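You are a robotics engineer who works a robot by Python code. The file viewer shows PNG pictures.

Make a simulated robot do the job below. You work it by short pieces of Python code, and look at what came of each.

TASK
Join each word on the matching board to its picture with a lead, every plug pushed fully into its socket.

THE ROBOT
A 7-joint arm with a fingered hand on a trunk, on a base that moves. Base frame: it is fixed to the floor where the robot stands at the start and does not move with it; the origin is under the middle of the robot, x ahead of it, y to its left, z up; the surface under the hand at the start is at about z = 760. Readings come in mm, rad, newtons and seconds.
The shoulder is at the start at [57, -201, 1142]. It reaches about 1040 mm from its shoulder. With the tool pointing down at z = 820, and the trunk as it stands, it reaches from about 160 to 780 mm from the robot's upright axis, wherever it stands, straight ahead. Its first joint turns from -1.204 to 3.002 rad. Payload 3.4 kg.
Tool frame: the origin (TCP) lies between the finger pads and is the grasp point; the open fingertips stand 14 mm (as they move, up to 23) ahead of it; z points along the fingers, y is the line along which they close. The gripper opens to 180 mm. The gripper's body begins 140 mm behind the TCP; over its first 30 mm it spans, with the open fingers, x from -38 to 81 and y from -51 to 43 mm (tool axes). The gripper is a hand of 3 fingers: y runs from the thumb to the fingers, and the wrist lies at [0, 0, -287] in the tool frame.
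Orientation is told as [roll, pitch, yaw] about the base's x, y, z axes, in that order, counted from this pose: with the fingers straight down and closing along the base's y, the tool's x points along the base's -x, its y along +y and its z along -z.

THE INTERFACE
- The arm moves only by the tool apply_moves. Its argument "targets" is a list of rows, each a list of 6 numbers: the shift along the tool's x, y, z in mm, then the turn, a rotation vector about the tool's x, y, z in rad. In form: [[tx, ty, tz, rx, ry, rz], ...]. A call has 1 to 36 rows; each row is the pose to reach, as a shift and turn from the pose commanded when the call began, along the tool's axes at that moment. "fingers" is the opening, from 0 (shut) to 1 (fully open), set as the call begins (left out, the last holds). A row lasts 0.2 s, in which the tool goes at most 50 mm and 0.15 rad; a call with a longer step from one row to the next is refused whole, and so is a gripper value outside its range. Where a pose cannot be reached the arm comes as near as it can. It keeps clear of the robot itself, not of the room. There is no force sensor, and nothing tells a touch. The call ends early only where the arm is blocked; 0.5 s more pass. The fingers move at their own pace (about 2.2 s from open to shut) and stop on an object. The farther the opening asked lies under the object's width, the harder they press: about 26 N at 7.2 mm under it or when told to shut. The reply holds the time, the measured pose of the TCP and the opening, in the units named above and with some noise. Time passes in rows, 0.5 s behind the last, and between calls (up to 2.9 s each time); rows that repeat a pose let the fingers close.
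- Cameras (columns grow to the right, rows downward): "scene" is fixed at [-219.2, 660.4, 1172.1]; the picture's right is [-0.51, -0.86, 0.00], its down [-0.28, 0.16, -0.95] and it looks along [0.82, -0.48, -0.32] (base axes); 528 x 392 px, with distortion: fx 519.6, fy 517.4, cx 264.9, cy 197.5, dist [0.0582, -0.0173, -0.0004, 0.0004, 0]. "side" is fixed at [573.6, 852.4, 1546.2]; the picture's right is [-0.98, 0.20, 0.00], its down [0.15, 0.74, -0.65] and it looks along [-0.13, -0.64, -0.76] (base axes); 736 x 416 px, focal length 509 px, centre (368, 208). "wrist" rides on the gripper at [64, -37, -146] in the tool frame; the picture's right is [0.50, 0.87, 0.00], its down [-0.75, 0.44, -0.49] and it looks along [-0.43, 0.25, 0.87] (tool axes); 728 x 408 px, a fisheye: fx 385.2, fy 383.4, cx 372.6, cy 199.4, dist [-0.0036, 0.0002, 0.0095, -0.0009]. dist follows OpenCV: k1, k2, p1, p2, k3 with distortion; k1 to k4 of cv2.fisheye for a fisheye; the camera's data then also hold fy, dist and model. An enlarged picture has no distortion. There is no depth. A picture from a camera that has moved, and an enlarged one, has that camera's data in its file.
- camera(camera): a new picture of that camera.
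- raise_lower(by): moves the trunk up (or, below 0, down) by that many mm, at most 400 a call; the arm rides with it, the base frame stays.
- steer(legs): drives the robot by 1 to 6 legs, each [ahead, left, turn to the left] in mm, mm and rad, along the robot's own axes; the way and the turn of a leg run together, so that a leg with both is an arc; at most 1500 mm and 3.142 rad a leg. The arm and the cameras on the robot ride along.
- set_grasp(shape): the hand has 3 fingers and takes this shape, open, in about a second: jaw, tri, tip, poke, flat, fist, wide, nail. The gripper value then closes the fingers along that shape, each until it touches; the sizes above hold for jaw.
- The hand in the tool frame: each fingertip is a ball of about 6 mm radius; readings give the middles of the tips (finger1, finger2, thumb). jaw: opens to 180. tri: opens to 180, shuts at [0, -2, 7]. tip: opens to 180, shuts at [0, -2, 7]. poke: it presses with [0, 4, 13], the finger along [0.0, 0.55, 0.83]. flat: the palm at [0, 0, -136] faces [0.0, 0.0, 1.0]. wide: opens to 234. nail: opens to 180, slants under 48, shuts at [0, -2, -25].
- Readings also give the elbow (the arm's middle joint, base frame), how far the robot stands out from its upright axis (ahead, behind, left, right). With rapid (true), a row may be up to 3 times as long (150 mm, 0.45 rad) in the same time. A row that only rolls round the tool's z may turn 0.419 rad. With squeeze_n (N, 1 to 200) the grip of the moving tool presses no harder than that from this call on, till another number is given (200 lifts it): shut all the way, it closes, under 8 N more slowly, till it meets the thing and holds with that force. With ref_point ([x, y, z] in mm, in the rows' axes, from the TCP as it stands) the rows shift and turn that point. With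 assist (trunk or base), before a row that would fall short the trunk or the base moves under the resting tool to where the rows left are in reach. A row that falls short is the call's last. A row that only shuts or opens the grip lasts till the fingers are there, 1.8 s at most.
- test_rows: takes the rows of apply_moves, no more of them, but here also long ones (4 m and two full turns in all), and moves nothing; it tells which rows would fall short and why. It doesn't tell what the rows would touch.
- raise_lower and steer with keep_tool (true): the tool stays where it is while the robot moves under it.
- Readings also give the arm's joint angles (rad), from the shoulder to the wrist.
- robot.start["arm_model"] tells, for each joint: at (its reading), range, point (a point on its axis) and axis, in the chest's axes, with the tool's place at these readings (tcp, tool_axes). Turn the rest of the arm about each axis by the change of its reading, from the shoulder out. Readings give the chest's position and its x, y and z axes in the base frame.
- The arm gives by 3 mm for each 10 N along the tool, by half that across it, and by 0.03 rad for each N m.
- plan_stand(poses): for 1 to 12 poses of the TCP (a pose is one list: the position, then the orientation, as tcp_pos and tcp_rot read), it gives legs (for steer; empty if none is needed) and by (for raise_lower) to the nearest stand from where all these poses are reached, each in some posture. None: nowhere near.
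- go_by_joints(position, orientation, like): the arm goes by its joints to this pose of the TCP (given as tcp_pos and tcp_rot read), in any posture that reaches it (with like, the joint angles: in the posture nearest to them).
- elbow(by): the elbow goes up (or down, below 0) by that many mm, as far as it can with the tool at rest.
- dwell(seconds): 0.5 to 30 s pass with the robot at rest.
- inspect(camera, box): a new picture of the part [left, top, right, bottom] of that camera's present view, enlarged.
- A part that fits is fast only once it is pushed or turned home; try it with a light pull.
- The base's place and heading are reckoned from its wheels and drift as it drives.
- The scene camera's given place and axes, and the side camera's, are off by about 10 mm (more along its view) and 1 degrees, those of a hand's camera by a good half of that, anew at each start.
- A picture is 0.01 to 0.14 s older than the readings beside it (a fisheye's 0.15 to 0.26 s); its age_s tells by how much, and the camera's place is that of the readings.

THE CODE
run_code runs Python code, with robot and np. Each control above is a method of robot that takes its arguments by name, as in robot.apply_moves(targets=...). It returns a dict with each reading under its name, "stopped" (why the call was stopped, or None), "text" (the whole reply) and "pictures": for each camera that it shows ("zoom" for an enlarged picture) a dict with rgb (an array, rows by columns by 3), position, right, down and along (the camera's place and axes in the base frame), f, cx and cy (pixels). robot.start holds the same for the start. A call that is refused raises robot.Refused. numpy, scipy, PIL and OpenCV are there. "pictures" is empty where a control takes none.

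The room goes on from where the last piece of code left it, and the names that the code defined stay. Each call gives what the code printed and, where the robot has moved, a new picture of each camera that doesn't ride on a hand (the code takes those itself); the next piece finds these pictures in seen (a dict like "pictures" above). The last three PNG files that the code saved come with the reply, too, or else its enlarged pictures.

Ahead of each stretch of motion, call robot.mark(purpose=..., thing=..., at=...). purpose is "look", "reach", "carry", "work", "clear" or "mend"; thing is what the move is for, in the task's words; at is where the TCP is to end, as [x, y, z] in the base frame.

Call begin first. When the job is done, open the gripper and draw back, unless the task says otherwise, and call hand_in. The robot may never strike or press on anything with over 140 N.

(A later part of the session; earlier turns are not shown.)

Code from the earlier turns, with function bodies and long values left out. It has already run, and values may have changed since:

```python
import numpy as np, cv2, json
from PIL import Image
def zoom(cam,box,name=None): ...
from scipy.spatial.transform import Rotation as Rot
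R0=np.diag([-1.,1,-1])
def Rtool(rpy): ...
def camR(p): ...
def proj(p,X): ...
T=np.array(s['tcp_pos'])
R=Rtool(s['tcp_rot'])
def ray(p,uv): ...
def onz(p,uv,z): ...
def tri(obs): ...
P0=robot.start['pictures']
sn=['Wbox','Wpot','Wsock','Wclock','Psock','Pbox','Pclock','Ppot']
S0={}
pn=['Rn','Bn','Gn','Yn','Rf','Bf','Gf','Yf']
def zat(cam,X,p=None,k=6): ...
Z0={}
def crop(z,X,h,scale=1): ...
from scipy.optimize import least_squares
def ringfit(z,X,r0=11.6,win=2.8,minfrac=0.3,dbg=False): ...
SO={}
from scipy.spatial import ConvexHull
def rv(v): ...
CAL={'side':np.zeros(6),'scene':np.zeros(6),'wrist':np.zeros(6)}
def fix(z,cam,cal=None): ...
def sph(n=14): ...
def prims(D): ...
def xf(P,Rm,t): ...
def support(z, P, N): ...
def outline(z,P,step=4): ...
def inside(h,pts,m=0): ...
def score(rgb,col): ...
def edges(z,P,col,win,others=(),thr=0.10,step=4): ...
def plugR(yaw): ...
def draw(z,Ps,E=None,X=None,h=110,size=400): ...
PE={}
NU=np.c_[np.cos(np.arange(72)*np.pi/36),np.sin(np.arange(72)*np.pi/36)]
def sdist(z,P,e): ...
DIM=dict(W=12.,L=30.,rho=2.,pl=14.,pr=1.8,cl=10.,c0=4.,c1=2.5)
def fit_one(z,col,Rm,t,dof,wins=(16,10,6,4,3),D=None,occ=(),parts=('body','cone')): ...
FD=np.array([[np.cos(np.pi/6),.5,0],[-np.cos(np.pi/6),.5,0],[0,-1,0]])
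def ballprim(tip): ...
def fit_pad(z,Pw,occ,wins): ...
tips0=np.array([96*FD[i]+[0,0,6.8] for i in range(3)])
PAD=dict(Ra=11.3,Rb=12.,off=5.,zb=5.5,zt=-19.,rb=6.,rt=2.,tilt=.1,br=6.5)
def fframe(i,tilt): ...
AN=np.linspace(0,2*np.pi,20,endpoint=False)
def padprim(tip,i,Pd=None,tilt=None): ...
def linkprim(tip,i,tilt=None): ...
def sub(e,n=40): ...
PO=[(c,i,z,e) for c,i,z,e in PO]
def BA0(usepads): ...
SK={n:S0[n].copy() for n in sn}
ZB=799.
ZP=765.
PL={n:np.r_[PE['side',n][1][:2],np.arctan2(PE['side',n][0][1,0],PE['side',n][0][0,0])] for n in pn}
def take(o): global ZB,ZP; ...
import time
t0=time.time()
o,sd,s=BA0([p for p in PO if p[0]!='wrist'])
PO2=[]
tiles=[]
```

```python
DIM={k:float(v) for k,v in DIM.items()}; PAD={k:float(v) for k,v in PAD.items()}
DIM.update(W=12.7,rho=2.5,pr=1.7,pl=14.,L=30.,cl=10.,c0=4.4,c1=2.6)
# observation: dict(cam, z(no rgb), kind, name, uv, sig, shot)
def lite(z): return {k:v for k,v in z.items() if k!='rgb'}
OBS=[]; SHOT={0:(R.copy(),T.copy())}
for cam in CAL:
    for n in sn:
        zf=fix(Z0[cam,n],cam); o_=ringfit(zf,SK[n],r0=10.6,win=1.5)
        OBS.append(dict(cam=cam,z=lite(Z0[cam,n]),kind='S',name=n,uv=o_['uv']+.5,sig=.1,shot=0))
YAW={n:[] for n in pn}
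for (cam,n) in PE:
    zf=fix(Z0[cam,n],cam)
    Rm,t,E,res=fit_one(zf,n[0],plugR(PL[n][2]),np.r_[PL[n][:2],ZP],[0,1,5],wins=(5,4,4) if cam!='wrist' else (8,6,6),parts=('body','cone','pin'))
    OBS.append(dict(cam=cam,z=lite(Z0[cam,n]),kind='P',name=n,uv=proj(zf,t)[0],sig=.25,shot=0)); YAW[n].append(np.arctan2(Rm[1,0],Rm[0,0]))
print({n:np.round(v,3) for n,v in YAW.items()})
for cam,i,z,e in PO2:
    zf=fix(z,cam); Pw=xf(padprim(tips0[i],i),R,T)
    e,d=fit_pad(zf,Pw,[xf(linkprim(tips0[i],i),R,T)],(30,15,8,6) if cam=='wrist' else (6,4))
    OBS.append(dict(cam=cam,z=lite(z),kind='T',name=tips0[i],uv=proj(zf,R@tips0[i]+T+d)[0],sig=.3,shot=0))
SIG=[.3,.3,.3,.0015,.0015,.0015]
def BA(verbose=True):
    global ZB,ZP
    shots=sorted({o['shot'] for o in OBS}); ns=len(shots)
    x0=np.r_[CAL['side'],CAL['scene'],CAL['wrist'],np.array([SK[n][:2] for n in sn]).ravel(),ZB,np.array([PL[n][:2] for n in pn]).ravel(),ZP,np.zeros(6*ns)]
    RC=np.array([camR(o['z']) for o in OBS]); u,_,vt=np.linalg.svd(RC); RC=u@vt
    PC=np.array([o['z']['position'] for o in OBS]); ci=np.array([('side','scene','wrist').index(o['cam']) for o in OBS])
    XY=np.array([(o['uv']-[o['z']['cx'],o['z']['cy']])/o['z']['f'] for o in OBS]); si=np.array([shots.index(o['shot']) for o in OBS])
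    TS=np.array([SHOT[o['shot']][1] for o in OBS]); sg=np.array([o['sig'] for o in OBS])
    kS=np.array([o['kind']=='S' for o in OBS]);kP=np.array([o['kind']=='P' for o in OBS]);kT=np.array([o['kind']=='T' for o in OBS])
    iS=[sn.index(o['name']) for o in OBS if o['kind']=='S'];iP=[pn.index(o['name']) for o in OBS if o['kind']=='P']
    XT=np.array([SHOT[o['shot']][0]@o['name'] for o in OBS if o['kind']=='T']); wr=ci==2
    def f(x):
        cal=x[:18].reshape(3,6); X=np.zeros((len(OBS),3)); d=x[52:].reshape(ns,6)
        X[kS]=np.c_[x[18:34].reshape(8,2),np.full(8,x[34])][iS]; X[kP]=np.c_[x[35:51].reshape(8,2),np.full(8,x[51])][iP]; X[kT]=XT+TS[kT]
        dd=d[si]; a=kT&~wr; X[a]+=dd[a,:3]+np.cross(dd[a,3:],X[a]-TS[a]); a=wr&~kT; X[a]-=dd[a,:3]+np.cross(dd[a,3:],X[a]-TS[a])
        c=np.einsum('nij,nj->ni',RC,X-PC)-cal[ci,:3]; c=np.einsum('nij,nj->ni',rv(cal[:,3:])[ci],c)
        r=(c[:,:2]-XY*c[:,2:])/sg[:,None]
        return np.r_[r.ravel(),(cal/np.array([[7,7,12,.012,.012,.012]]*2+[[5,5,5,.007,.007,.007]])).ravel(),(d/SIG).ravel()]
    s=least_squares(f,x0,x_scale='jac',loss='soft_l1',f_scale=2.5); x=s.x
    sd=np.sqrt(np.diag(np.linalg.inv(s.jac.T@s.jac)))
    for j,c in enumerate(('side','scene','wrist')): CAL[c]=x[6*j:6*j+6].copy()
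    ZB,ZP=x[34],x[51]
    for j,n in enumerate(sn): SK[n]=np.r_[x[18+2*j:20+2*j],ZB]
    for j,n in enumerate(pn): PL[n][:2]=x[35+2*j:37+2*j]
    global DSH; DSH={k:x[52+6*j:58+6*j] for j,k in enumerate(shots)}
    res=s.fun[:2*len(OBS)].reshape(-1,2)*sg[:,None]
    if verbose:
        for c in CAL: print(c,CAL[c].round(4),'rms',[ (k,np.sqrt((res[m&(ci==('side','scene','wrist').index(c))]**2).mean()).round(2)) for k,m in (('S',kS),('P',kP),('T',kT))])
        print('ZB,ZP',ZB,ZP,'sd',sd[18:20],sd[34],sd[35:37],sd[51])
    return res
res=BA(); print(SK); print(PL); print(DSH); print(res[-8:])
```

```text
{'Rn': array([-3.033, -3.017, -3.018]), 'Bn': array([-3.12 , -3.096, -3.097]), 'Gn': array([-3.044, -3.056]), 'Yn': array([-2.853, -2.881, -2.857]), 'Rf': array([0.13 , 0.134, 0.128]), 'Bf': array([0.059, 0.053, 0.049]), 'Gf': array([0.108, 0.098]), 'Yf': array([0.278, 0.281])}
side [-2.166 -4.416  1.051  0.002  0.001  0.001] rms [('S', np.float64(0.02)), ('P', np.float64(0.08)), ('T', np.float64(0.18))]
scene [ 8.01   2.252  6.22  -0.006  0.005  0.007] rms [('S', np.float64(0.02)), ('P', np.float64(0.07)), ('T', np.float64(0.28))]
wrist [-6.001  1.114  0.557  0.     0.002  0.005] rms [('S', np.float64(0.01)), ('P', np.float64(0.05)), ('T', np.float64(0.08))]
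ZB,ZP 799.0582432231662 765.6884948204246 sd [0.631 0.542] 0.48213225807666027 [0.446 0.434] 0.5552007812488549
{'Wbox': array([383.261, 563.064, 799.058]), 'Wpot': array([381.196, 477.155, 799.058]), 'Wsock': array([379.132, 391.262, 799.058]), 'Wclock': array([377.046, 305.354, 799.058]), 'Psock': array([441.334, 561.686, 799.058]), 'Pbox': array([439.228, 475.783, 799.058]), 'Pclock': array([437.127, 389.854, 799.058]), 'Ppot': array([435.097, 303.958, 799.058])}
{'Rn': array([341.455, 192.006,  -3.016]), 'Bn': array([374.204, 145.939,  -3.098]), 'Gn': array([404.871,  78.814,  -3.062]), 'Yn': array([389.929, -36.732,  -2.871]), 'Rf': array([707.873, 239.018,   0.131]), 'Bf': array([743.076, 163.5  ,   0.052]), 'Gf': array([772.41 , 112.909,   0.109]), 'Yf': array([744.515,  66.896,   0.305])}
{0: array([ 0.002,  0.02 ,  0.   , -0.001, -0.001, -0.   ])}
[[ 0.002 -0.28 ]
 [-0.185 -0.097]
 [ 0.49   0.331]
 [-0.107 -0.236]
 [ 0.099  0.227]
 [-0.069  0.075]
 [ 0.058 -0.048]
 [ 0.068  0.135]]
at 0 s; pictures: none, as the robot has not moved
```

```python
for n in pn: PL[n][2]=np.angle(np.mean(np.exp(1j*np.array(YAW[n]))))
sd_=fix(P0['side'],'side'); sc_=fix(P0['scene'],'scene')
print('board',onz(sd_,[(334,227),(441,212),(506,394),(366,415)],799).round(0))
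print('table',onz(sd_,[(387,118),(571,403),(168,173),(213,415)],759.4).round(0))
print('stand top',tri([(sd_,(313,66)),(sc_,(430,174))]).round(0),'base',onz(sd_,[(301,117),(336,108),(277,63)],759.4).round(0))
print('card',onz(sd_,[(247,126),(163,145)],759.4).round(0),tri([(sd_,(143,30)),(sc_,(319,87))]).round(0))
AM=robot.start['arm_model']; Q0=np.array(AM['at']); RNG=np.array(AM['range']); AP=np.array(AM['point']); AA=np.array(AM['axis']); AA/=np.linalg.norm(AA,axis=1)[:,None]
TA=np.array(AM['tool_axes']).T; TT=np.array(AM['tcp'])
def fk(q):
    Rm=np.eye(3);t=np.zeros(3);pts=[];ax=[]
    Rs=rv(AA*(q-Q0)[:,None])
    for i in range(7):
        pts.append(Rm@AP[i]+t); ax.append(Rm@AA[i])
        t=t+Rm@(AP[i]-Rs[i]@AP[i]); Rm=Rm@Rs[i]
    return Rm@TA,Rm@TT+t,np.array(pts),np.array(ax)
CH=(np.array(s0['chest axes']).T,np.array(s0['chest position'])) if (s0:=robot.start) else None
def ik(Rd,Td,q,ch=None,it=60,null=0.0):
    Rc,Tc=ch or CH; Rd=Rc.T@Rd; Td=Rc.T@(Td-Tc); q=np.array(q,float); mid=RNG.mean(1); half=np.diff(RNG)[:,0]/2
    for k in range(it):
        Rm,t,p,a=fk(q); e=np.r_[(Td-t)/300,Rot.from_matrix(Rd@Rm.T).as_rotvec()]
        J=np.vstack([np.cross(a,t-p).T/300,a.T]); Ji=J.T@np.linalg.inv(J@J.T+1e-4*np.eye(6))
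        g=-((q-mid)/half)**5/half*(null if k<it-5 else 0)
        dq=Ji@e+(np.eye(7)-Ji@J)@g; dq*=min(1,.3/max(np.abs(dq).max(),1e-9)); q=np.clip(q+dq,RNG[:,0],RNG[:,1])
    Rm,t,p,a=fk(q); return q,np.linalg.norm(Td-t),np.linalg.norm(Rot.from_matrix(Rd@Rm.T).as_rotvec()),p@Rc.T+Tc
def toolR(u,v,th,k):
    # u pin direction, v top-face normal, k = index of the finger that stays free
    z=np.sin(th)*u-np.cos(th)*v; t=np.cos(th)*u+np.sin(th)*v
    A=np.c_[t,np.cross(z,t),z]; B=np.c_[FD[k],np.cross([0,0,1],FD[k]),[0,0,1]]
    return A@B.T
def pinch(k,zt=7.,yp=7.4): return -yp*FD[k]+[0,0,zt]
UP=np.array([0,0,1.])
def az(a): return np.array([np.cos(a),np.sin(a),0])
def pickpose(c,yaw,th,k,up=-7.5,hp=1.6,zt=7.):
    Rm=toolR(az(yaw),UP,th,k); return Rm,np.array(c)+up*az(yaw)+hp*UP-Rm@pinch(k,zt)
def inspose(S,h,th,k,gap=0,up=-7.5,hp=1.6):
    Rm=toolR(-UP,az(h),th,k); return Rm,S+(15-up+gap)*UP+hp*az(h)-Rm@pinch(k)
def slerp(Ra,Rb,s): return rv(Rot.from_matrix(Rb@Ra.T).as_rotvec()*s)@Ra
def follow(q,A,B,ch=None,n=15):
    worst=0
    for s in np.linspace(0,1,n+1)[1:]:
        q,e,er,p=ik(slerp(A[0],B[0],s),A[1]+(B[1]-A[1])*s,q,ch,it=12,null=.5); worst=max(worst,e+300*er)
    q,e,er,p=ik(*B,q,ch,it=30,null=.5)
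    return q,worst,e+300*er,p
th=np.radians(50)
seq=[('Rn','Wbox',(602,344),-.78,'Pbox'),('Bn','Wsock',(633,232),-.5,'Psock'),('Gn','Wclock',(647,174),-.4,'Pclock'),('Yn','Wpot',(580,252),-.85,'Ppot')]
for dz,dy in ((0,0),(120,0),(120,150)):
  for k1,k2 in ((2,2),(0,0)):
    ch=(CH[0],CH[1]+[0,dy,dz]); q=Q0.copy(); A=(R,T+[0,dy,dz]); print('dz,dy',dz,dy,'k',k1,k2)
    for a,w,c,y,pp in seq[:1]+seq[3:]:
        for nm,B in ((a,pickpose(np.r_[PL[a][:2],ZP],PL[a][2],th,k1)),(w,inspose(SK[w],np.radians(260),th,k1)),('far',pickpose(np.r_[c,ZP],y,th,k2)),(pp,inspose(SK[pp],np.radians(275),th,k2))):
            q,wo,e,p=follow(q,A,B,ch); A=B; print('  ',nm,q.round(2),round(wo,1),round(e,1),'elbow',p[3].round(0))
```

```text
board [[519. 250. 799.]
 [311. 254. 799.]
 [319. 612. 799.]
 [528. 601. 799.]]
table [[338. -89. 759.]
 [213. 633. 759.]
 [847.  -3. 759.]
 [753. 541. 759.]]
stand top [ 499. -159.  878.] base [[ 541. -134.  759.]
 [ 453. -152.  759.]
 [ 579. -375.  759.]]
card [[ 671. -127.  759.]
 [ 863.  -98.  759.]] [ 821. -108. 1028.]
dz,dy 0 0 k 2 2
   Rn [ 1.45 -0.17 -1.61  1.17  2.18 -1.76  1.28] 0.0 0.0 elbow [ 419. -105. 1050.]
   Wbox [ 1.34 -0.4  -1.66  1.39  0.89 -0.97  0.58] 78.2 78.8 elbow [ 376.  -21. 1020.]
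   far [ 1.32 -0.4  -1.88  0.77  0.78 -2.   -0.81] 474.3 415.4 elbow [ 372.  -23. 1007.]
   Pbox [ 1.39 -0.22 -1.56  1.49  1.23 -0.92  0.06] 405.5 0.0 elbow [ 408.  -85. 1031.]
   Yn [ 1.64  0.24 -1.86  1.5   2.26 -1.77  0.96] 0.0 0.0 elbow [ 437. -262. 1112.]
   Wpot [ 1.33 -0.24 -1.66  1.71  0.81 -1.05  0.67] 0.0 0.0 elbow [ 397.  -78. 1008.]
   far [ 1.33 -0.4  -1.89  0.83  0.82 -1.97 -0.78] 269.9 275.6 elbow [ 372.  -23. 1008.]
   Ppot [ 1.31  0.22 -1.49  1.99  1.17 -1.01  0.08] 229.1 0.0 elbow [ 412. -255. 1000.]
dz,dy 0 0 k 0 0
   Rn [ 1.45 -0.17 -1.61  1.18  2.18 -1.77 -0.81] 0.0 0.0 elbow [ 419. -106. 1049.]
   Wbox [ 1.35 -0.4  -1.67  1.39  0.89 -0.97 -1.5 ] 78.0 78.4 elbow [ 377.  -21. 1023.]
   far [ 1.35 -0.4  -1.99  0.66  0.91 -1.92 -2.92] 486.5 477.0 elbow [ 375.  -24. 1013.]
   Pbox [ 1.43 -0.22 -1.6   1.49  1.26 -0.89 -2.02] 425.1 0.0 elbow [ 411.  -85. 1042.]
   Yn [ 1.64  0.24 -1.86  1.5   2.26 -1.77 -1.13] 0.0 0.0 elbow [ 437. -262. 1111.]
   Wpot [ 1.34 -0.24 -1.67  1.71  0.82 -1.03 -1.42] 0.0 0.0 elbow [ 399.  -78. 1012.]
   far [ 1.39 -0.4  -1.96  0.85  0.94 -1.94 -2.83] 273.1 277.6 elbow [ 379.  -23. 1025.]
   Ppot [ 1.38  0.23 -1.56  1.99  1.19 -0.94 -1.98] 231.0 0.0 elbow [ 420. -258. 1024.]
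dz,dy 120 0 k 2 2
   Rn [ 1.23 -0.27 -1.63  0.89  1.95 -1.77  1.09] 0.0 0.0 elbow [ 380.  -67. 1098.]
   Wbox [ 1.02 -0.4  -1.68  1.2   0.68 -0.89  0.41] 89.5 90.4 elbow [ 320.  -21. 1043.]
   far [ 1.07 -0.4  -0.97  0.33 -2.86  1.73  2.05] 850.7 542.6 elbow [ 346.  -27. 1074.]
   Pbox [ 1.16 -0.28 -1.49  0.93 -1.75  0.83  2.54] 694.6 0.0 elbow [ 368.  -64. 1079.]
   Yn [ 1.14  0.16 -1.44  0.9  -1.62  2.01  3.  ] 273.1 205.5 elbow [ 385. -233. 1061.]
   Wpot [ 1.09 -0.23 -1.75  1.55  0.63 -0.92  0.57] 199.6 0.0 elbow [ 356.  -82. 1048.]
   far [ 1.02 -0.4  -1.81  0.71  0.43 -1.91 -0.82] 264.7 266.0 elbow [ 319.  -22. 1041.]
   Ppot [ 1.03  0.2  -1.48  1.84  0.99 -0.99 -0.11] 218.0 0.0 elbow [ 359. -247. 1026.]
dz,dy 120 0 k 0 0
   Rn [ 1.23 -0.27 -1.63  0.89  1.94 -1.77 -1.01] 0.0 0.0 elbow [ 380.  -67. 1097.]
   Wbox [ 1.03 -0.4  -1.7   1.2   0.69 -0.88 -1.67] 89.0 89.5 elbow [ 323.  -21. 1047.]
   far [ 1.04 -0.4  -1.29  0.03 -0.22 -1.08 -3.  ] 605.9 564.1 elbow [ 332.  -22. 1058.]
   Pbox [ 1.19 -0.28 -1.54  0.93 -1.7   0.8   0.45] 946.6 0.0 elbow [ 372.  -64. 1086.]
   Yn [ 1.38  0.14 -2.    0.91 -1.12  1.78  1.52] 0.0 0.0 elbow [ 418. -226. 1129.]
   Wpot [ 1.16 -0.26 -1.58  1.26 -2.21  0.85  1.22] 0.0 0.0 elbow [ 370.  -72. 1077.]
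   far [ 1.2  -0.4  -1.73  0.55 -2.64  1.84  0.03] 309.9 305.1 elbow [ 355.  -22. 1095.]
   Ppot [ 1.17  0.19 -1.51  1.48 -1.77  0.84  0.55] 259.8 0.0 elbow [ 390. -242. 1070.]
dz,dy 120 150 k 2 2
   Rn [ 1.33  0.15 -1.76  1.39  2.05 -1.65  1.12] 0.0 0.0 elbow [ 415.  -76. 1119.]
   Wbox [ 0.97 -0.06 -1.64  1.74  0.56 -1.04  0.46] 0.0 0.0 elbow [ 342.    6. 1007.]
   far [ 1.03 -0.4  -1.84  0.69  0.42 -1.77 -0.9 ] 161.4 163.3 elbow [ 320.  128. 1043.]
   Pbox [ 1.04  0.15 -1.49  1.78  1.   -0.98 -0.11] 118.9 0.0 elbow [ 364.  -75. 1029.]
   Yn [ 1.47  0.46 -1.96  1.49  2.   -1.72  0.72] 0.0 0.0 elbow [ 402. -197. 1169.]
   Wpot [ 0.93  0.15 -1.61  1.98  0.54 -1.07  0.43] 0.0 0.0 elbow [334. -79. 994.]
   far [ 1.2  -0.27 -1.98  1.21  0.69 -1.9  -0.62] 0.0 0.0 elbow [ 370.   81. 1079.]
   Ppot [ 0.97  0.57 -1.39  2.1   1.1  -0.98 -0.26] 0.0 0.0 elbow [ 316. -233. 1040.]
dz,dy 120 150 k 0 0
   Rn [ 1.33  0.15 -1.76  1.39  2.05 -1.65 -0.98] 0.0 0.0 elbow [ 414.  -77. 1118.]
   Wbox [ 1.01 -0.06 -1.67  1.74  0.57 -1.01 -1.59] 0.0 0.0 elbow [ 350.    5. 1016.]
   far [ 1.13 -0.4  -2.01  0.75  0.65 -1.75 -2.91] 163.9 163.2 elbow [ 338.  126. 1065.]
   Pbox [ 1.18  0.16 -1.63  1.78  1.05 -0.85 -2.11] 119.1 0.0 elbow [ 390.  -81. 1068.]
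   Yn [ 1.47  0.47 -1.95  1.49  1.99 -1.72 -1.38] 0.0 0.0 elbow [ 402. -197. 1169.]
   Wpot [ 0.98  0.16 -1.65  1.98  0.54 -1.04 -1.61] 0.0 0.0 elbow [ 346.  -80. 1007.]
   far [ 1.32 -0.31 -2.11  1.24  0.88 -1.83 -2.62] 0.0 0.0 elbow [ 383.   92. 1113.]
   Ppot [ 1.16  0.6  -1.61  2.1   1.13 -0.81 -2.27] 0.0 0.0 elbow [ 346. -241. 1089.]
at 0 s; pictures: none, as the robot has not moved
```

```python
za=zoom('side',[420,150,736,416],'a.png'); zb=zoom('scene',[250,240,528,392],'b.png'); zc=zoom('wrist',[420,0,728,200],'c.png')
print('lego table',onz(sd_,[(580,404),(735,338),(584,415)],759.4).round(0))
print('wheel',onz(sd_,[(561,320),(450,197)],60).round(0))
print('legs',onz(sc_,[(430,391),(505,335)],0).round(0))
```

```text
lego table [[ 200.  637.  759.]
 [-105.  587.  759.]
 [ 202.  653.  759.]]
wheel [[-197.  188.   60.]
 [  -6. -399.   60.]]
legs [[  762.  -561.     0.]
 [  855. -1070.     0.]]
at 0 s; pictures: a.png, b.png, c.png
```

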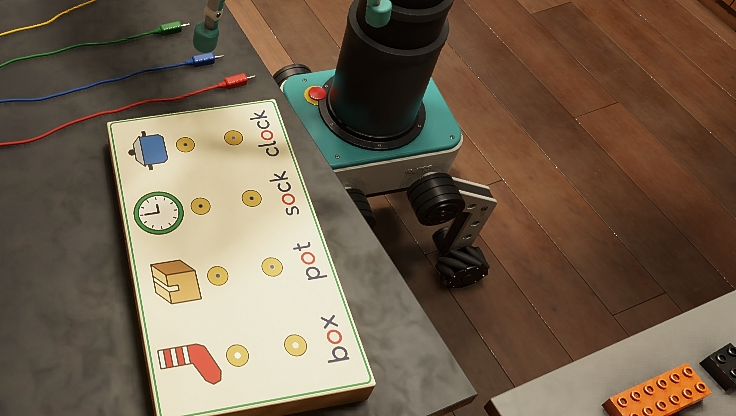

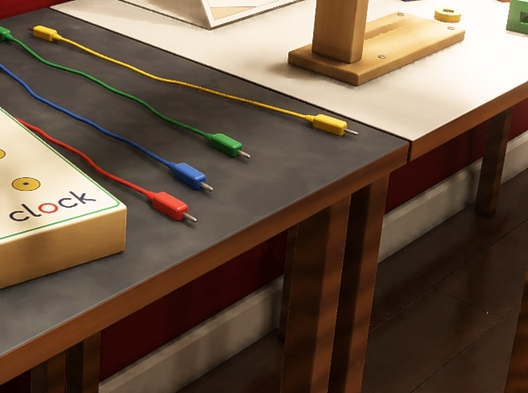

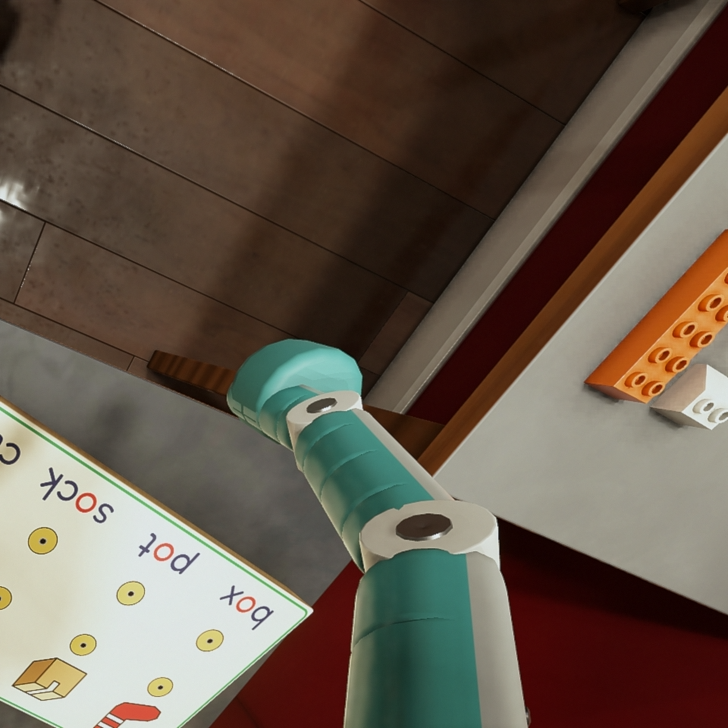

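```python
def chest(x,y,hd,dz):
    Rz=rv([0,0,hd]); return Rz@CH[0],Rz@(CH[1]-[-2.7,1.2,0])+[x,y,dz]
def marg(q): return np.minimum(q-RNG[:,0],RNG[:,1]-q)
def evalst(st,k1,k2,h1=260,h2=275,th=np.radians(48),show=False,sq=seq):
    ch=chest(*st); Rz=rv([0,0,st[2]]); q=Q0.copy(); A=(Rz@R,Rz@T+[st[0],st[1],st[3]]); out=[]
    for a,w,c,y,pp in sq:
        for nm,B in ((a,pickpose(np.r_[PL[a][:2],ZP],PL[a][2],th,k1)),(w,inspose(SK[w],np.radians(h1),th,k1)),('far',pickpose(np.r_[c,ZP],y,th,k2)),(pp,inspose(SK[pp],np.radians(h2),th,k2))):
            q,wo,e,p=follow(q,A,B,ch,n=5); A=B; out.append((marg(q).min()-e/100-wo/300))
            if show: print('  ',nm,q.round(2),round(wo,1),round(e,1),'elbow',p[3].round(0),'wrist',p[5].round(0))
    return min(out),np.mean(np.minimum(out,.6))
t0=time.time(); rs=[]
for x,y in ((0,150),(40,150),(0,230),(40,230),(0,290)):
    for hd in (0.17,.45,.75):
        for dz in (0,110):
            rs.append((evalst((x,y,hd,dz),2,2,sq=seq[:1]+seq[3:]),(x,y,hd,dz)))
rs.sort(reverse=True)
for r_ in rs[:14]: print(np.round(r_[0],2),r_[1])
print(time.time()-t0)
evalst(rs[0][1],2,2,show=True)
```

```text
[0.2  0.32] (0, 230, 0.17, 110)
[0.16 0.28] (0, 290, 0.17, 110)
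[0.16 0.34] (0, 150, 0.45, 110)
[0.13 0.29] (40, 230, 0.17, 110)
[0.12 0.3 ] (0, 150, 0.17, 0)
[0.1  0.34] (40, 150, 0.17, 110)
[0.1  0.27] (0, 230, 0.45, 110)
[0.1  0.36] (0, 150, 0.17, 110)
[0.09 0.32] (40, 150, 0.45, 110)
[0.08 0.24] (0, 230, 0.17, 0)
[0.05 0.28] (0, 150, 0.75, 110)
[0.05 0.27] (40, 150, 0.17, 0)
[-0.12  0.2 ] (0, 290, 0.45, 110)
[-0.12  0.21] (40, 230, 0.45, 110)
14.50762939453125
   Rn [ 1.36  0.58 -1.76  1.75  2.01 -1.55  1.16] 0.0 0.0 elbow [ 438.  -87. 1134.] wrist [561. 218. 970.]
   Wbox [ 0.98  0.32 -1.63  2.07  0.44 -1.02  0.61] 0.0 0.0 elbow [ 386.    0. 1003.] wrist [ 348.  362. 1035.]
   far [ 1.4  -0.1  -2.09  1.41  0.92 -1.81 -0.48] 0.0 0.0 elbow [ 435.  167. 1126.] wrist [445. 499. 970.]
   Pbox [ 0.98  0.55 -1.41  2.08  0.97 -0.92 -0.05] 0.0 0.0 elbow [ 381.  -87. 1029.] wrist [ 457.  273. 1035.]
   Bn [ 1.35  0.68 -1.73  1.69  2.02 -1.59  1.09] 0.0 0.0 elbow [ 424. -124. 1139.] wrist [595. 154. 970.]
   Wsock [ 0.91  0.8  -1.63  2.39  0.4  -0.89  0.51] 0.0 0.0 elbow [ 337. -174. 1043.] wrist [ 344.  190. 1035.]
   far [ 1.31  0.35 -2.01  1.81  0.45 -1.76 -0.74] 0.0 0.0 elbow [ 444.   -4. 1098.] wrist [439. 338. 970.]
   Psock [ 0.97  0.32 -1.39  1.9   0.92 -0.98 -0.03] 0.0 0.0 elbow [ 390.   -1. 1008.] wrist [ 459.  358. 1035.]
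   Gn [ 1.4   0.74 -1.8   1.62  2.01 -1.66  0.92] 0.0 0.0 elbow [ 419. -142. 1156.] wrist [625.  99. 970.]
   Wclock [ 0.9   1.07 -1.66  2.48  0.42 -0.72  0.42] 0.0 0.0 elbow [ 292. -252. 1097.] wrist [ 342.  105. 1035.]
   far [ 1.09  0.57 -1.78  1.89  0.17 -1.7  -1.02] 0.0 0.0 elbow [ 397.  -91. 1052.] wrist [443. 260. 970.]
   Pclock [ 0.79  0.74 -1.2   2.21  1.04 -0.98 -0.23] 0.0 0.0 elbow [ 328. -158. 1019.] wrist [ 455.  187. 1035.]
   Yn [ 1.45  0.9  -1.91  1.72  1.88 -1.71  0.7 ] 0.0 0.0 elbow [ 390. -194. 1176.] wrist [603.  24. 970.]
   Wpot [ 0.91  0.54 -1.59  2.25  0.42 -1.    0.54] 0.0 0.0 elbow [ 362.  -87. 1006.] wrist [ 346.  276. 1035.]
   far [ 1.53  0.05 -2.21  1.71  1.03 -1.77 -0.26] 0.0 0.0 elbow [ 463.  109. 1167.] wrist [434. 418. 970.]
   Ppot [ 0.96  1.01 -1.4   2.29  1.19 -0.77 -0.31] 0.0 0.0 elbow [ 317. -235. 1100.] wrist [ 453.  101. 1035.]
at 0 s; pictures: none, as the robot has not moved
```

```python
def rpy(Rm): return Rot.from_matrix(Rm@R0).as_euler('xyz')
def pose6(B): return [*map(float,B[1]),*map(float,rpy(B[0]))]
def relrows(A,poses): return [[*map(float,A[0].T@(p[1]-A[1])),*map(float,Rot.from_matrix(A[0].T@p[0]).as_rotvec())] for p in poses]
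th=np.radians(48)
keys=[]
for a,w,c,y,pp in seq:
    keys.append([pickpose(np.r_[PL[a][:2],ZP],PL[a][2],th,2),inspose(SK[w],np.radians(275),th,2),pickpose(np.r_[c,ZP],y,th,2),inspose(SK[pp],np.radians(285),th,2)])
r_=robot.plan_stand(poses=[pose6(B) for kk in (keys[0],keys[2],keys[3]) for B in kk]); print(r_['text'])
rs=[]
for x,y in ((-20,200),(10,200),(-20,240),(10,240),(10,170)):
    for hd in (0.1,0.2,.3):
        for dz in (60,120,180):
            rs.append((evalst((x,y,hd,dz),2,2,275,285),(x,y,hd,dz)))
rs.sort(reverse=True)
for r_ in rs[:10]: print(np.round(r_[0],2),r_[1])
st=rs[0][1]; evalst(st,2,2,275,285,show=True)
def emu(B,st):
    Rz=rv([0,0,-st[2]]); return Rz@B[0],Rz@(B[1]-[st[0],st[1],st[3]])
for kk in keys:
    ps=[]
    for B in kk:
        up=(B[0],B[1]+[0,0,60]); ps+=[up,B,up]
    print(robot.test_rows(targets=relrows((R,T),[emu(B,st) for B in ps]))['text'])
```

```text
legs: [[75.0, 225.0, 0.0]]
by: 0.0
[0.23 0.42] (-20, 200, 0.3, 180)
[0.22 0.4 ] (-20, 240, 0.3, 180)
[0.22 0.42] (-20, 240, 0.2, 180)
[0.21 0.43] (-20, 200, 0.2, 180)
[0.21 0.43] (-20, 240, 0.1, 180)
[0.2  0.41] (10, 170, 0.3, 180)
[0.2 0.4] (10, 200, 0.3, 180)
[0.2  0.39] (10, 240, 0.2, 180)
[0.2  0.41] (10, 200, 0.2, 180)
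[0.19 0.41] (10, 240, 0.1, 180)
   Rn [ 1.2   0.6  -1.7   1.58  1.93 -1.52  1.1 ] 0.0 0.0 elbow [ 434.  -71. 1159.] wrist [561. 218. 970.]
   Wbox [ 0.91  0.38 -1.51  1.85  0.71 -0.81  0.14] 0.0 0.0 elbow [ 381.   -5. 1062.] wrist [ 401.  360. 1035.]
   far [ 1.16 -0.05 -1.92  1.13  0.67 -1.77 -0.61] 0.0 0.0 elbow [ 391.  168. 1116.] wrist [445. 499. 970.]
   Pbox [ 0.87  0.54 -1.28  1.84  1.15 -0.89 -0.44] 0.0 0.0 elbow [ 378.  -69. 1073.] wrist [ 492.  279. 1035.]
   Bn [ 1.18  0.7  -1.64  1.54  1.93 -1.56  1.03] 0.0 0.0 elbow [ 423. -108. 1163.] wrist [595. 154. 970.]
   Wsock [ 0.8   0.82 -1.48  2.17  0.73 -0.72  0.03] 0.0 0.0 elbow [ 346. -169. 1099.] wrist [ 397.  188. 1035.]
   far [ 1.05  0.39 -1.8   1.58  0.26 -1.71 -0.84] 0.0 0.0 elbow [ 407.   -3. 1093.] wrist [439. 338. 970.]
   Psock [ 0.88  0.31 -1.25  1.65  1.1  -0.95 -0.43] 0.0 0.0 elbow [ 376.   17. 1055.] wrist [ 494.  365. 1035.]
   Gn [ 1.22  0.75 -1.69  1.46  1.93 -1.61  0.86] 0.0 0.0 elbow [ 422. -126. 1178.] wrist [625.  99. 970.]
   Wclock [ 0.75  1.05 -1.47  2.27  0.81 -0.61 -0.1 ] 0.0 0.0 elbow [ 317. -239. 1144.] wrist [ 395.  102. 1035.]
   far [ 0.89  0.57 -1.62  1.69  0.05 -1.61 -1.03] 0.0 0.0 elbow [ 374.  -81. 1074.] wrist [443. 260. 970.]
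   Pclock [ 0.67  0.7  -1.06  1.98  1.18 -0.98 -0.58] 0.0 0.0 elbow [ 332. -139. 1062.] wrist [ 490.  193. 1035.]
   Yn [ 1.22  0.92 -1.77  1.58  1.81 -1.65  0.67] 0.0 0.0 elbow [ 399. -182. 1197.] wrist [603.  24. 970.]
   Wpot [ 0.83  0.59 -1.47  2.03  0.71 -0.8   0.09] 0.0 0.0 elbow [ 364.  -89. 1067.] wrist [ 399.  274. 1035.]
   far [ 1.29  0.14 -2.1   1.48  0.84 -1.78 -0.35] 0.0 0.0 elbow [ 437.  102. 1156.] wrist [434. 418. 970.]
   Ppot [ 0.85  0.97 -1.33  2.07  1.37 -0.75 -0.65] 0.0 0.0 elbow [ 345. -214. 1146.] wrist [ 488.  107. 1035.]
every row is in reach
fingertips at the last pose, as now bent (base frame): [[438.0, 160.0, 731.0], [603.0, 154.0, 731.0], [517.0, 50.0, 635.0]]
every row is in reach
fingertips at the last pose, as now bent (base frame): [[465.0, 242.0, 731.0], [631.0, 235.0, 731.0], [544.0, 132.0, 635.0]]
every row is in reach
fingertips at the last pose, as now bent (base frame): [[410.0, 79.0, 731.0], [576.0, 72.0, 731.0], [489.0, -31.0, 635.0]]
every row is in reach
fingertips at the last pose, as now bent (base frame): [[383.0, -3.0, 731.0], [549.0, -9.0, 731.0], [462.0, -113.0, 635.0]]
at 0 s; pictures: scene, side
```

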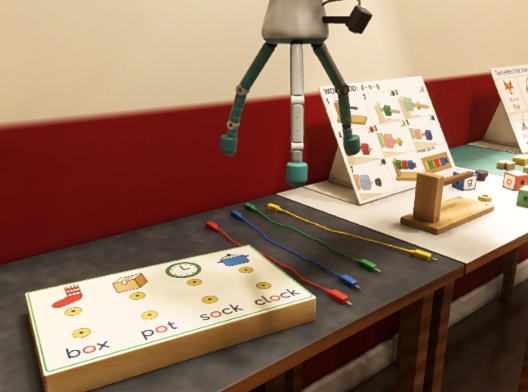

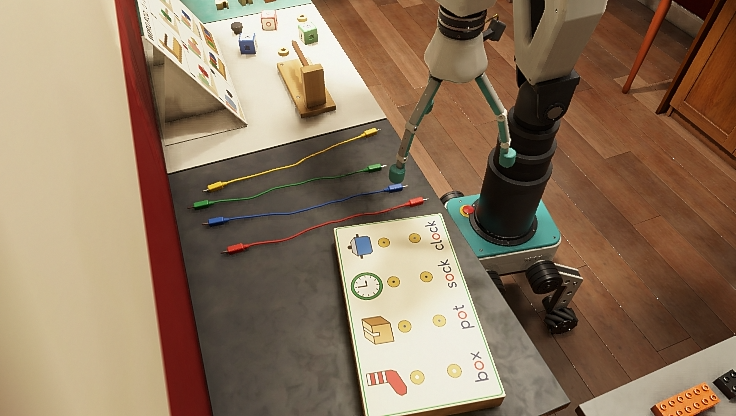

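```python
def show(r):
    print({k:r[k] for k in ('stopped','time','tcp_pos','tcp_rot','grip_width','fingertips','joint angles','elbow','robot x, y, heading','chest position') if k in r})
def meas(r): return Rtool(r['tcp_rot']),np.array(r['tcp_pos'],float)
robot.mark(purpose='reach',thing='red lead',at=[340,284,1005])
r=robot.steer(legs=[[0,225,0.2]],keep_tool=True); show(r)
if not r['stopped']:
    r=robot.raise_lower(by=140,keep_tool=True); show(r)
print(r['text'])
```

```text
{'stopped': None, 'time': 5.3, 'tcp_pos': [338.6, 291.0, 1005.7], 'tcp_rot': [-0.003, 0.001, 0.003], 'grip_width': 180.0, 'fingertips': [[82.9, 48.2, 6.6], [-83.4, 48.0, 7.1], [0.2, -96.0, 6.5]], 'joint angles': [2.295, 0.545, -1.602, 2.375, 2.133, -1.412, 0.403], 'elbow': [387.8, -65.9, 1334.7], 'robot x, y, heading': [-27.5, 232.8, 0.2], 'chest position': [17.0, 235.6, 1143.0]}
{'stopped': None, 'time': 7.9, 'tcp_pos': [337.8, 290.6, 1005.7], 'tcp_rot': [-0.005, 0.003, 0.001], 'grip_width': 180.0, 'fingertips': [[82.9, 48.2, 6.6], [-83.4, 48.0, 7.1], [0.2, -96.0, 6.5]], 'joint angles': [1.995, 0.492, -1.911, 2.409, 1.717, -1.223, 0.456], 'elbow': [392.4, -49.9, 1410.7], 'robot x, y, heading': [-27.6, 232.7, 0.2], 'chest position': [-14.7, 227.4, 1283.2]}
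time: 7.9
tcp_pos: [337.8, 290.6, 1005.7]
tcp_rot: [-0.005, 0.003, 0.001]
grip_width: 180.0
shape: jaw
fingertips: [[82.9, 48.2, 6.6], [-83.4, 48.0, 7.1], [0.2, -96.0, 6.5]]
joint angles: [1.995, 0.492, -1.911, 2.409, 1.717, -1.223, 0.456]
elbow: [392.4, -49.9, 1410.7]
trunk travel left (down, up): [-390.0, 153.0]
robot x, y, heading: [-27.6, 232.7, 0.2]
stands out: [466.0, 276.0, 270.0, 437.0]
chest position: [-14.7, 227.4, 1283.2]
chest axes: [[0.9797, 0.1996, -0.0212], [-0.1996, 0.9799, 0.003], [0.0213, 0.0013, 0.9998]]
at 8 s; pictures: scene, side
```

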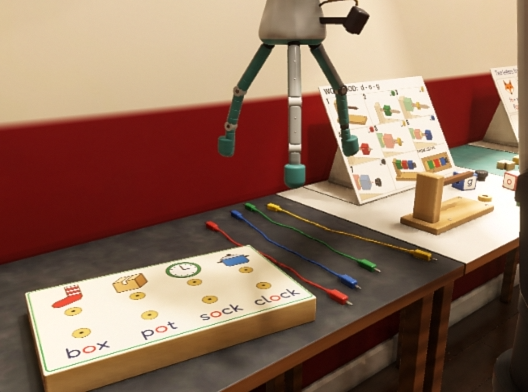

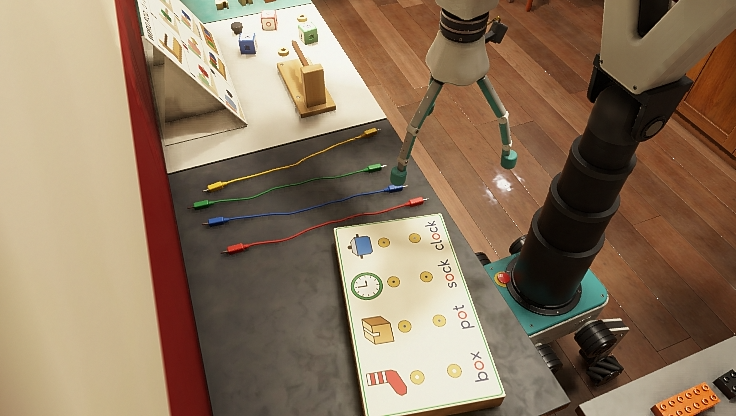

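```python
def wpic(): return robot.camera(camera='wrist')['pictures']['wrist']
PW={'wrist':wpic(),'side':P0['side'],'scene':P0['scene']}
Rw=camR(PW['wrist']); Rm,Tm=meas(r)
print('cam in tool',Rm.T@(PW['wrist']['position']-Tm),(Rw@Rm).round(4))
print('cam in tool0',R.T@(P0['wrist']['position']-T),(camR(P0['wrist'])@R).round(4))
p2=robot.camera(camera='wrist'); print(p2.keys(),p2['pictures']['wrist']['position'],PW['wrist']['position'])
def zat(cam,X,hw=34):
    p=fix(PW[cam],cam); uv=proj(p,X)[0]; H,W=p['rgb'].shape[:2]
    if not(0<uv[0]<W and 0<uv[1]<H) or (X-p['position'])@p['along']<0: return None
    if cam=='wrist': hh=hw
    else: hw,hh=W/12,H/12
    u=np.clip(uv[0],hw,W-hw-1); v=np.clip(uv[1],hh,H-hh-1)
    return zoom(cam,[round(u-hw),round(v-hh),round(u+hw),round(v+hh)])
def obs_sockets(shot,names,win=2.8,add=True):
    out={}
    for n in names:
        z=zat('wrist',SK[n],40)
        if z is None: continue
        zf=fix(z,'wrist'); o_=ringfit(zf,SK[n],r0=10.6,win=win,minfrac=.55)
        if o_ is None or abs(o_['r']-10.62)>.25 or o_['res']>.06: continue
        out[n]=(o_['c']-SK[n])[:2].round(2)
        if add: OBS.append(dict(cam='wrist',z=lite(z),kind='S',name=n,uv=o_['uv']+.5,sig=.1,shot=shot))
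    return out
def obs_pads(shot,r,which,tilt=None,add=True,wins=(15,8,5,4)):
    Rm,Tm=meas(r); tp=np.array(r['fingertips']); tiles=[]
    for cam,i in which:
        Pw=xf(padprim(tp[i],i,tilt=tilt),Rm,Tm); c=Pw[:,:3].mean(0); z=zat(cam,c,55); zf=fix(z,cam)
        occ=[xf(linkprim(tp[j],j,tilt),Rm,Tm) for j in range(3)]+[xf(padprim(tp[j],j,tilt=tilt),Rm,Tm) for j in range(3) if j!=i]
        e,d=fit_pad(zf,Pw,occ,wins)
        if e is None: continue
        print(cam,i,d.round(2),len(e)); tiles.append(draw(zf,[Pw+np.r_[d,0]],{'a':(e,e)},c+d,110 if cam!='wrist' else 300,300))
        if add: OBS.append(dict(cam=cam,z=lite(z),kind='T',name=tp[i],uv=proj(zf,Rm@tp[i]+Tm+d)[0],sig=.4,shot=shot))
    return tiles
SHOT[1]=meas(r)
t_=obs_pads(1,r,[('scene',0),('scene',1),('scene',2),('side',0),('side',1)],wins=(25,15,8,5,4),add=False)
print(obs_sockets(1,sn,win=5,add=False))
Image.fromarray(np.hstack(t_)).save('a.png'); Image.fromarray(PW['wrist']['rgb']).save('b.png')
```

```text
cam in tool [  63.771  -36.162 -145.03 ] [[ 0.502  0.865 -0.   ]
 [-0.752  0.436 -0.494]
 [-0.427  0.248  0.869]]
cam in tool0 [  64.54   -36.253 -146.743] [[ 0.499  0.867  0.001]
 [-0.754  0.434 -0.493]
 [-0.428  0.245  0.87 ]]
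dict_keys(['stopped', 'text', 'taken', 'pictures']) [ 274.5  255.1 1151.1] [ 274.5  255.1 1151.1]
scene 0 [-1.44 -1.31 -1.74] 95
scene 1 [-1.3  -1.45 -1.17] 70
scene 2 [-0.49 -0.02 -1.23] 70
side 0 [ 2.35 -0.68  0.17] 60
side 1 [ 1.31 -0.73  0.39] 65
{'Wbox': array([-0.35,  5.06]), 'Wpot': array([-0.32,  4.57]), 'Wsock': array([-0.29,  4.13]), 'Wclock': array([-0.24,  3.86]), 'Psock': array([-0.13,  5.16]), 'Pbox': array([-0.11,  4.62]), 'Pclock': array([-0.1 ,  4.21]), 'Ppot': array([-0.15,  3.93])}
at 8 s; pictures: a.png, b.png
```

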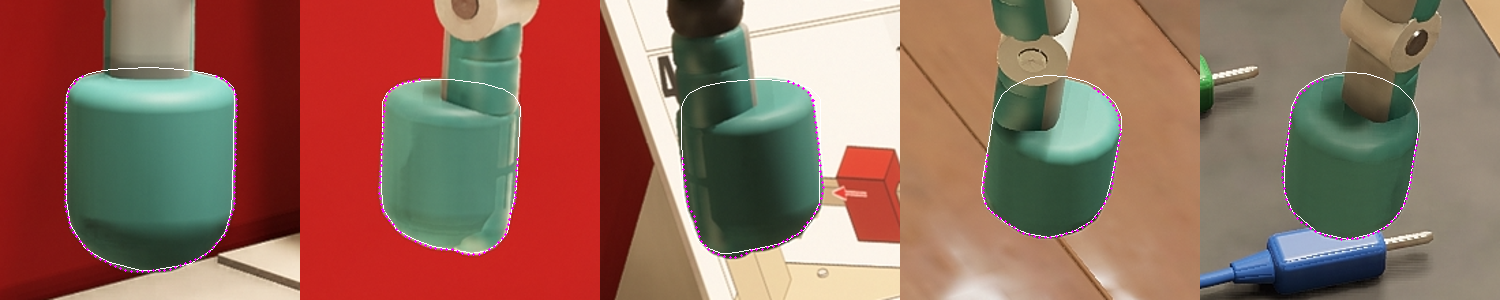

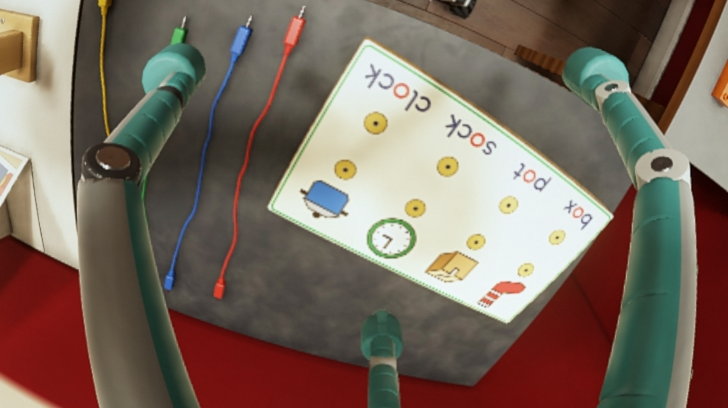

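```python
MP=np.array([64.1,-36.8,-146.0]); a_=np.arcsin(.4935)
MR=np.array([[.5,.8660254,0],[-.8660254*np.cos(a_),.5*np.cos(a_),-np.sin(a_)],[-.8660254*np.sin(a_),.5*np.sin(a_),np.cos(a_)]])
def handpose(p):
    Rm=camR(p).T@MR; u,_,vt=np.linalg.svd(Rm); Rm=u@vt
    return Rm,p['position']-Rm@MP
SHOT[0]=handpose(P0['wrist']); SHOT[1]=handpose(PW['wrist'])
for k in (0,1): print(SHOT[k][1],rpy(SHOT[k][0]))
def obs_pads(shot,r,which,tilt=None,add=True,wins=(15,8,5,4)):
    Rm,Tm=SHOT[shot]; tp=np.array(r['fingertips']); tiles=[]
    for cam,i in which:
        Pw=xf(padprim(tp[i],i,tilt=tilt),Rm,Tm); c=Pw[:,:3].mean(0); z=zat(cam,c,55); zf=fix(z,cam)
        occ=[xf(linkprim(tp[j],j,tilt),Rm,Tm) for j in range(3)]+[xf(padprim(tp[j],j,tilt=tilt),Rm,Tm) for j in range(3) if j!=i]
        e,d=fit_pad(zf,Pw,occ,wins)
        if e is None: continue
        print(cam,i,d.round(2),len(e)); tiles.append(draw(zf,[Pw+np.r_[d,0]],{'a':(e,e)},c+d,110 if cam!='wrist' else 300,300))
        if add: OBS.append(dict(cam=cam,z=lite(z),kind='T',name=tp[i],uv=proj(zf,Rm@tp[i]+Tm+d)[0],sig=.4,shot=shot))
    return tiles
t_=obs_pads(1,r,[('scene',0),('scene',1),('scene',2),('side',0),('side',1)],wins=(25,15,8,5,4))
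obs_sockets(1,sn,win=5)
def BA(verbose=True):
    global ZB,ZP,DSH
    shots=sorted({o['shot'] for o in OBS}); ns=len(shots)
    SG=np.array([[8,8,1.,.003,.003,.02] if k==0 else [.5,.5,.5,.002,.002,.002] for k in shots])
    x0=np.r_[CAL['side'],CAL['scene'],CAL['wrist'],np.array([SK[n][:2] for n in sn]).ravel(),ZB,np.array([PL[n][:2] for n in pn]).ravel(),ZP,np.zeros(6*ns)]
    RC=np.array([camR(o['z']) for o in OBS]); u,_,vt=np.linalg.svd(RC); RC=u@vt
    PC=np.array([o['z']['position'] for o in OBS]); ci=np.array([('side','scene','wrist').index(o['cam']) for o in OBS])
    XY=np.array([(o['uv']-[o['z']['cx'],o['z']['cy']])/o['z']['f'] for o in OBS]); si=np.array([shots.index(o['shot']) for o in OBS])
    TS=np.array([SHOT[o['shot']][1] for o in OBS]); sg=np.array([o['sig'] for o in OBS])
    kS=np.array([o['kind']=='S' for o in OBS]);kP=np.array([o['kind']=='P' for o in OBS]);kT=np.array([o['kind']=='T' for o in OBS])
    iS=[sn.index(o['name']) for o in OBS if o['kind']=='S'];iP=[pn.index(o['name']) for o in OBS if o['kind']=='P']
    XT=np.array([SHOT[o['shot']][0]@o['name'] for o in OBS if o['kind']=='T']); wr=ci==2
    def f(x):
        cal=x[:18].reshape(3,6); X=np.zeros((len(OBS),3)); d=x[52:].reshape(ns,6)
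        X[kS]=np.c_[x[18:34].reshape(8,2),np.full(8,x[34])][iS]; X[kP]=np.c_[x[35:51].reshape(8,2),np.full(8,x[51])][iP]; X[kT]=XT+TS[kT]
        dd=d[si]; a=kT&~wr; X[a]+=dd[a,:3]+np.cross(dd[a,3:],X[a]-TS[a]); a=wr&~kT; X[a]-=dd[a,:3]+np.cross(dd[a,3:],X[a]-TS[a])
        c=np.einsum('nij,nj->ni',RC,X-PC)-cal[ci,:3]; c=np.einsum('nij,nj->ni',rv(cal[:,3:])[ci],c)
        r=(c[:,:2]-XY*c[:,2:])/sg[:,None]
        return np.r_[r.ravel(),(cal/np.array([[9,9,14,.014,.014,.014]]*2+[[5,5,5,.007,.007,.007]])).ravel(),(d/SG).ravel()]
    s=least_squares(f,x0,x_scale='jac',loss='soft_l1',f_scale=2.5); x=s.x
    sd=np.sqrt(np.diag(np.linalg.inv(s.jac.T@s.jac)))
    for j,c in enumerate(('side','scene','wrist')): CAL[c]=x[6*j:6*j+6].copy()
    ZB,ZP=x[34],x[51]
    for j,n in enumerate(sn): SK[n]=np.r_[x[18+2*j:20+2*j],ZB]
    for j,n in enumerate(pn): PL[n][:2]=x[35+2*j:37+2*j]
    DSH={k:x[52+6*j:58+6*j] for j,k in enumerate(shots)}
    res=s.fun[:2*len(OBS)].reshape(-1,2)*sg[:,None]
    if verbose:
        for c in CAL: print(c,CAL[c].round(4),'rms',[ (k,float(np.sqrt((res[m&(ci==('side','scene','wrist').index(c))]**2).mean()).round(2))) for k,m in (('S',kS),('P',kP),('T',kT))])
        print('ZB,ZP',round(ZB,2),round(ZP,2),'sd',sd[18:20],sd[34].round(2),sd[35:37],sd[51].round(2))
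        for k,v in DSH.items(): print(' shot',k,v[:3].round(2),(v[3:]*1000).round(1))
    return res
res=BA(); print(SK['Wbox'],PL['Rn'])
CH=(np.array(r['chest axes']).T,np.array(r['chest position']))
```

```text
[ 339.503  284.698 1005.401] [-0.     0.003 -0.002]
[ 338.124  291.463 1004.783] [-0.004  0.003  0.003]
scene 0 [-1.53 -2.05 -0.87] 96
scene 1 [-1.57 -2.45 -0.36] 69
scene 2 [-0.78 -1.13 -0.3 ] 70
side 0 [ 2.05 -1.51  0.92] 60
side 1 [ 1.09 -1.73  1.27] 64
side [-1.183 -2.51  -2.449  0.002  0.001  0.   ] rms [('S', 0.02), ('P', 0.08), ('T', 0.2)]
scene [ 5.072  2.01   2.952 -0.006  0.004  0.007] rms [('S', 0.03), ('P', 0.07), ('T', 0.29)]
wrist [-5.426  1.567 -0.194 -0.001  0.003  0.003] rms [('S', 0.02), ('P', 0.05), ('T', 0.11)]
ZB,ZP 799.95 766.55 sd [0.809 0.646] 0.56 [0.634 0.595] 0.62
 shot 0 [-0.42  3.19  0.43] [-0.2 -2.4  0.9]
 shot 1 [ 0.01  0.01 -0.11] [-2.3 -1.  -0.3]
[382.692 566.717 799.954] [340.622 195.361  -3.023]
at 8 s; pictures: 112_zoom.png, 113_zoom.png, 114_zoom.png
```

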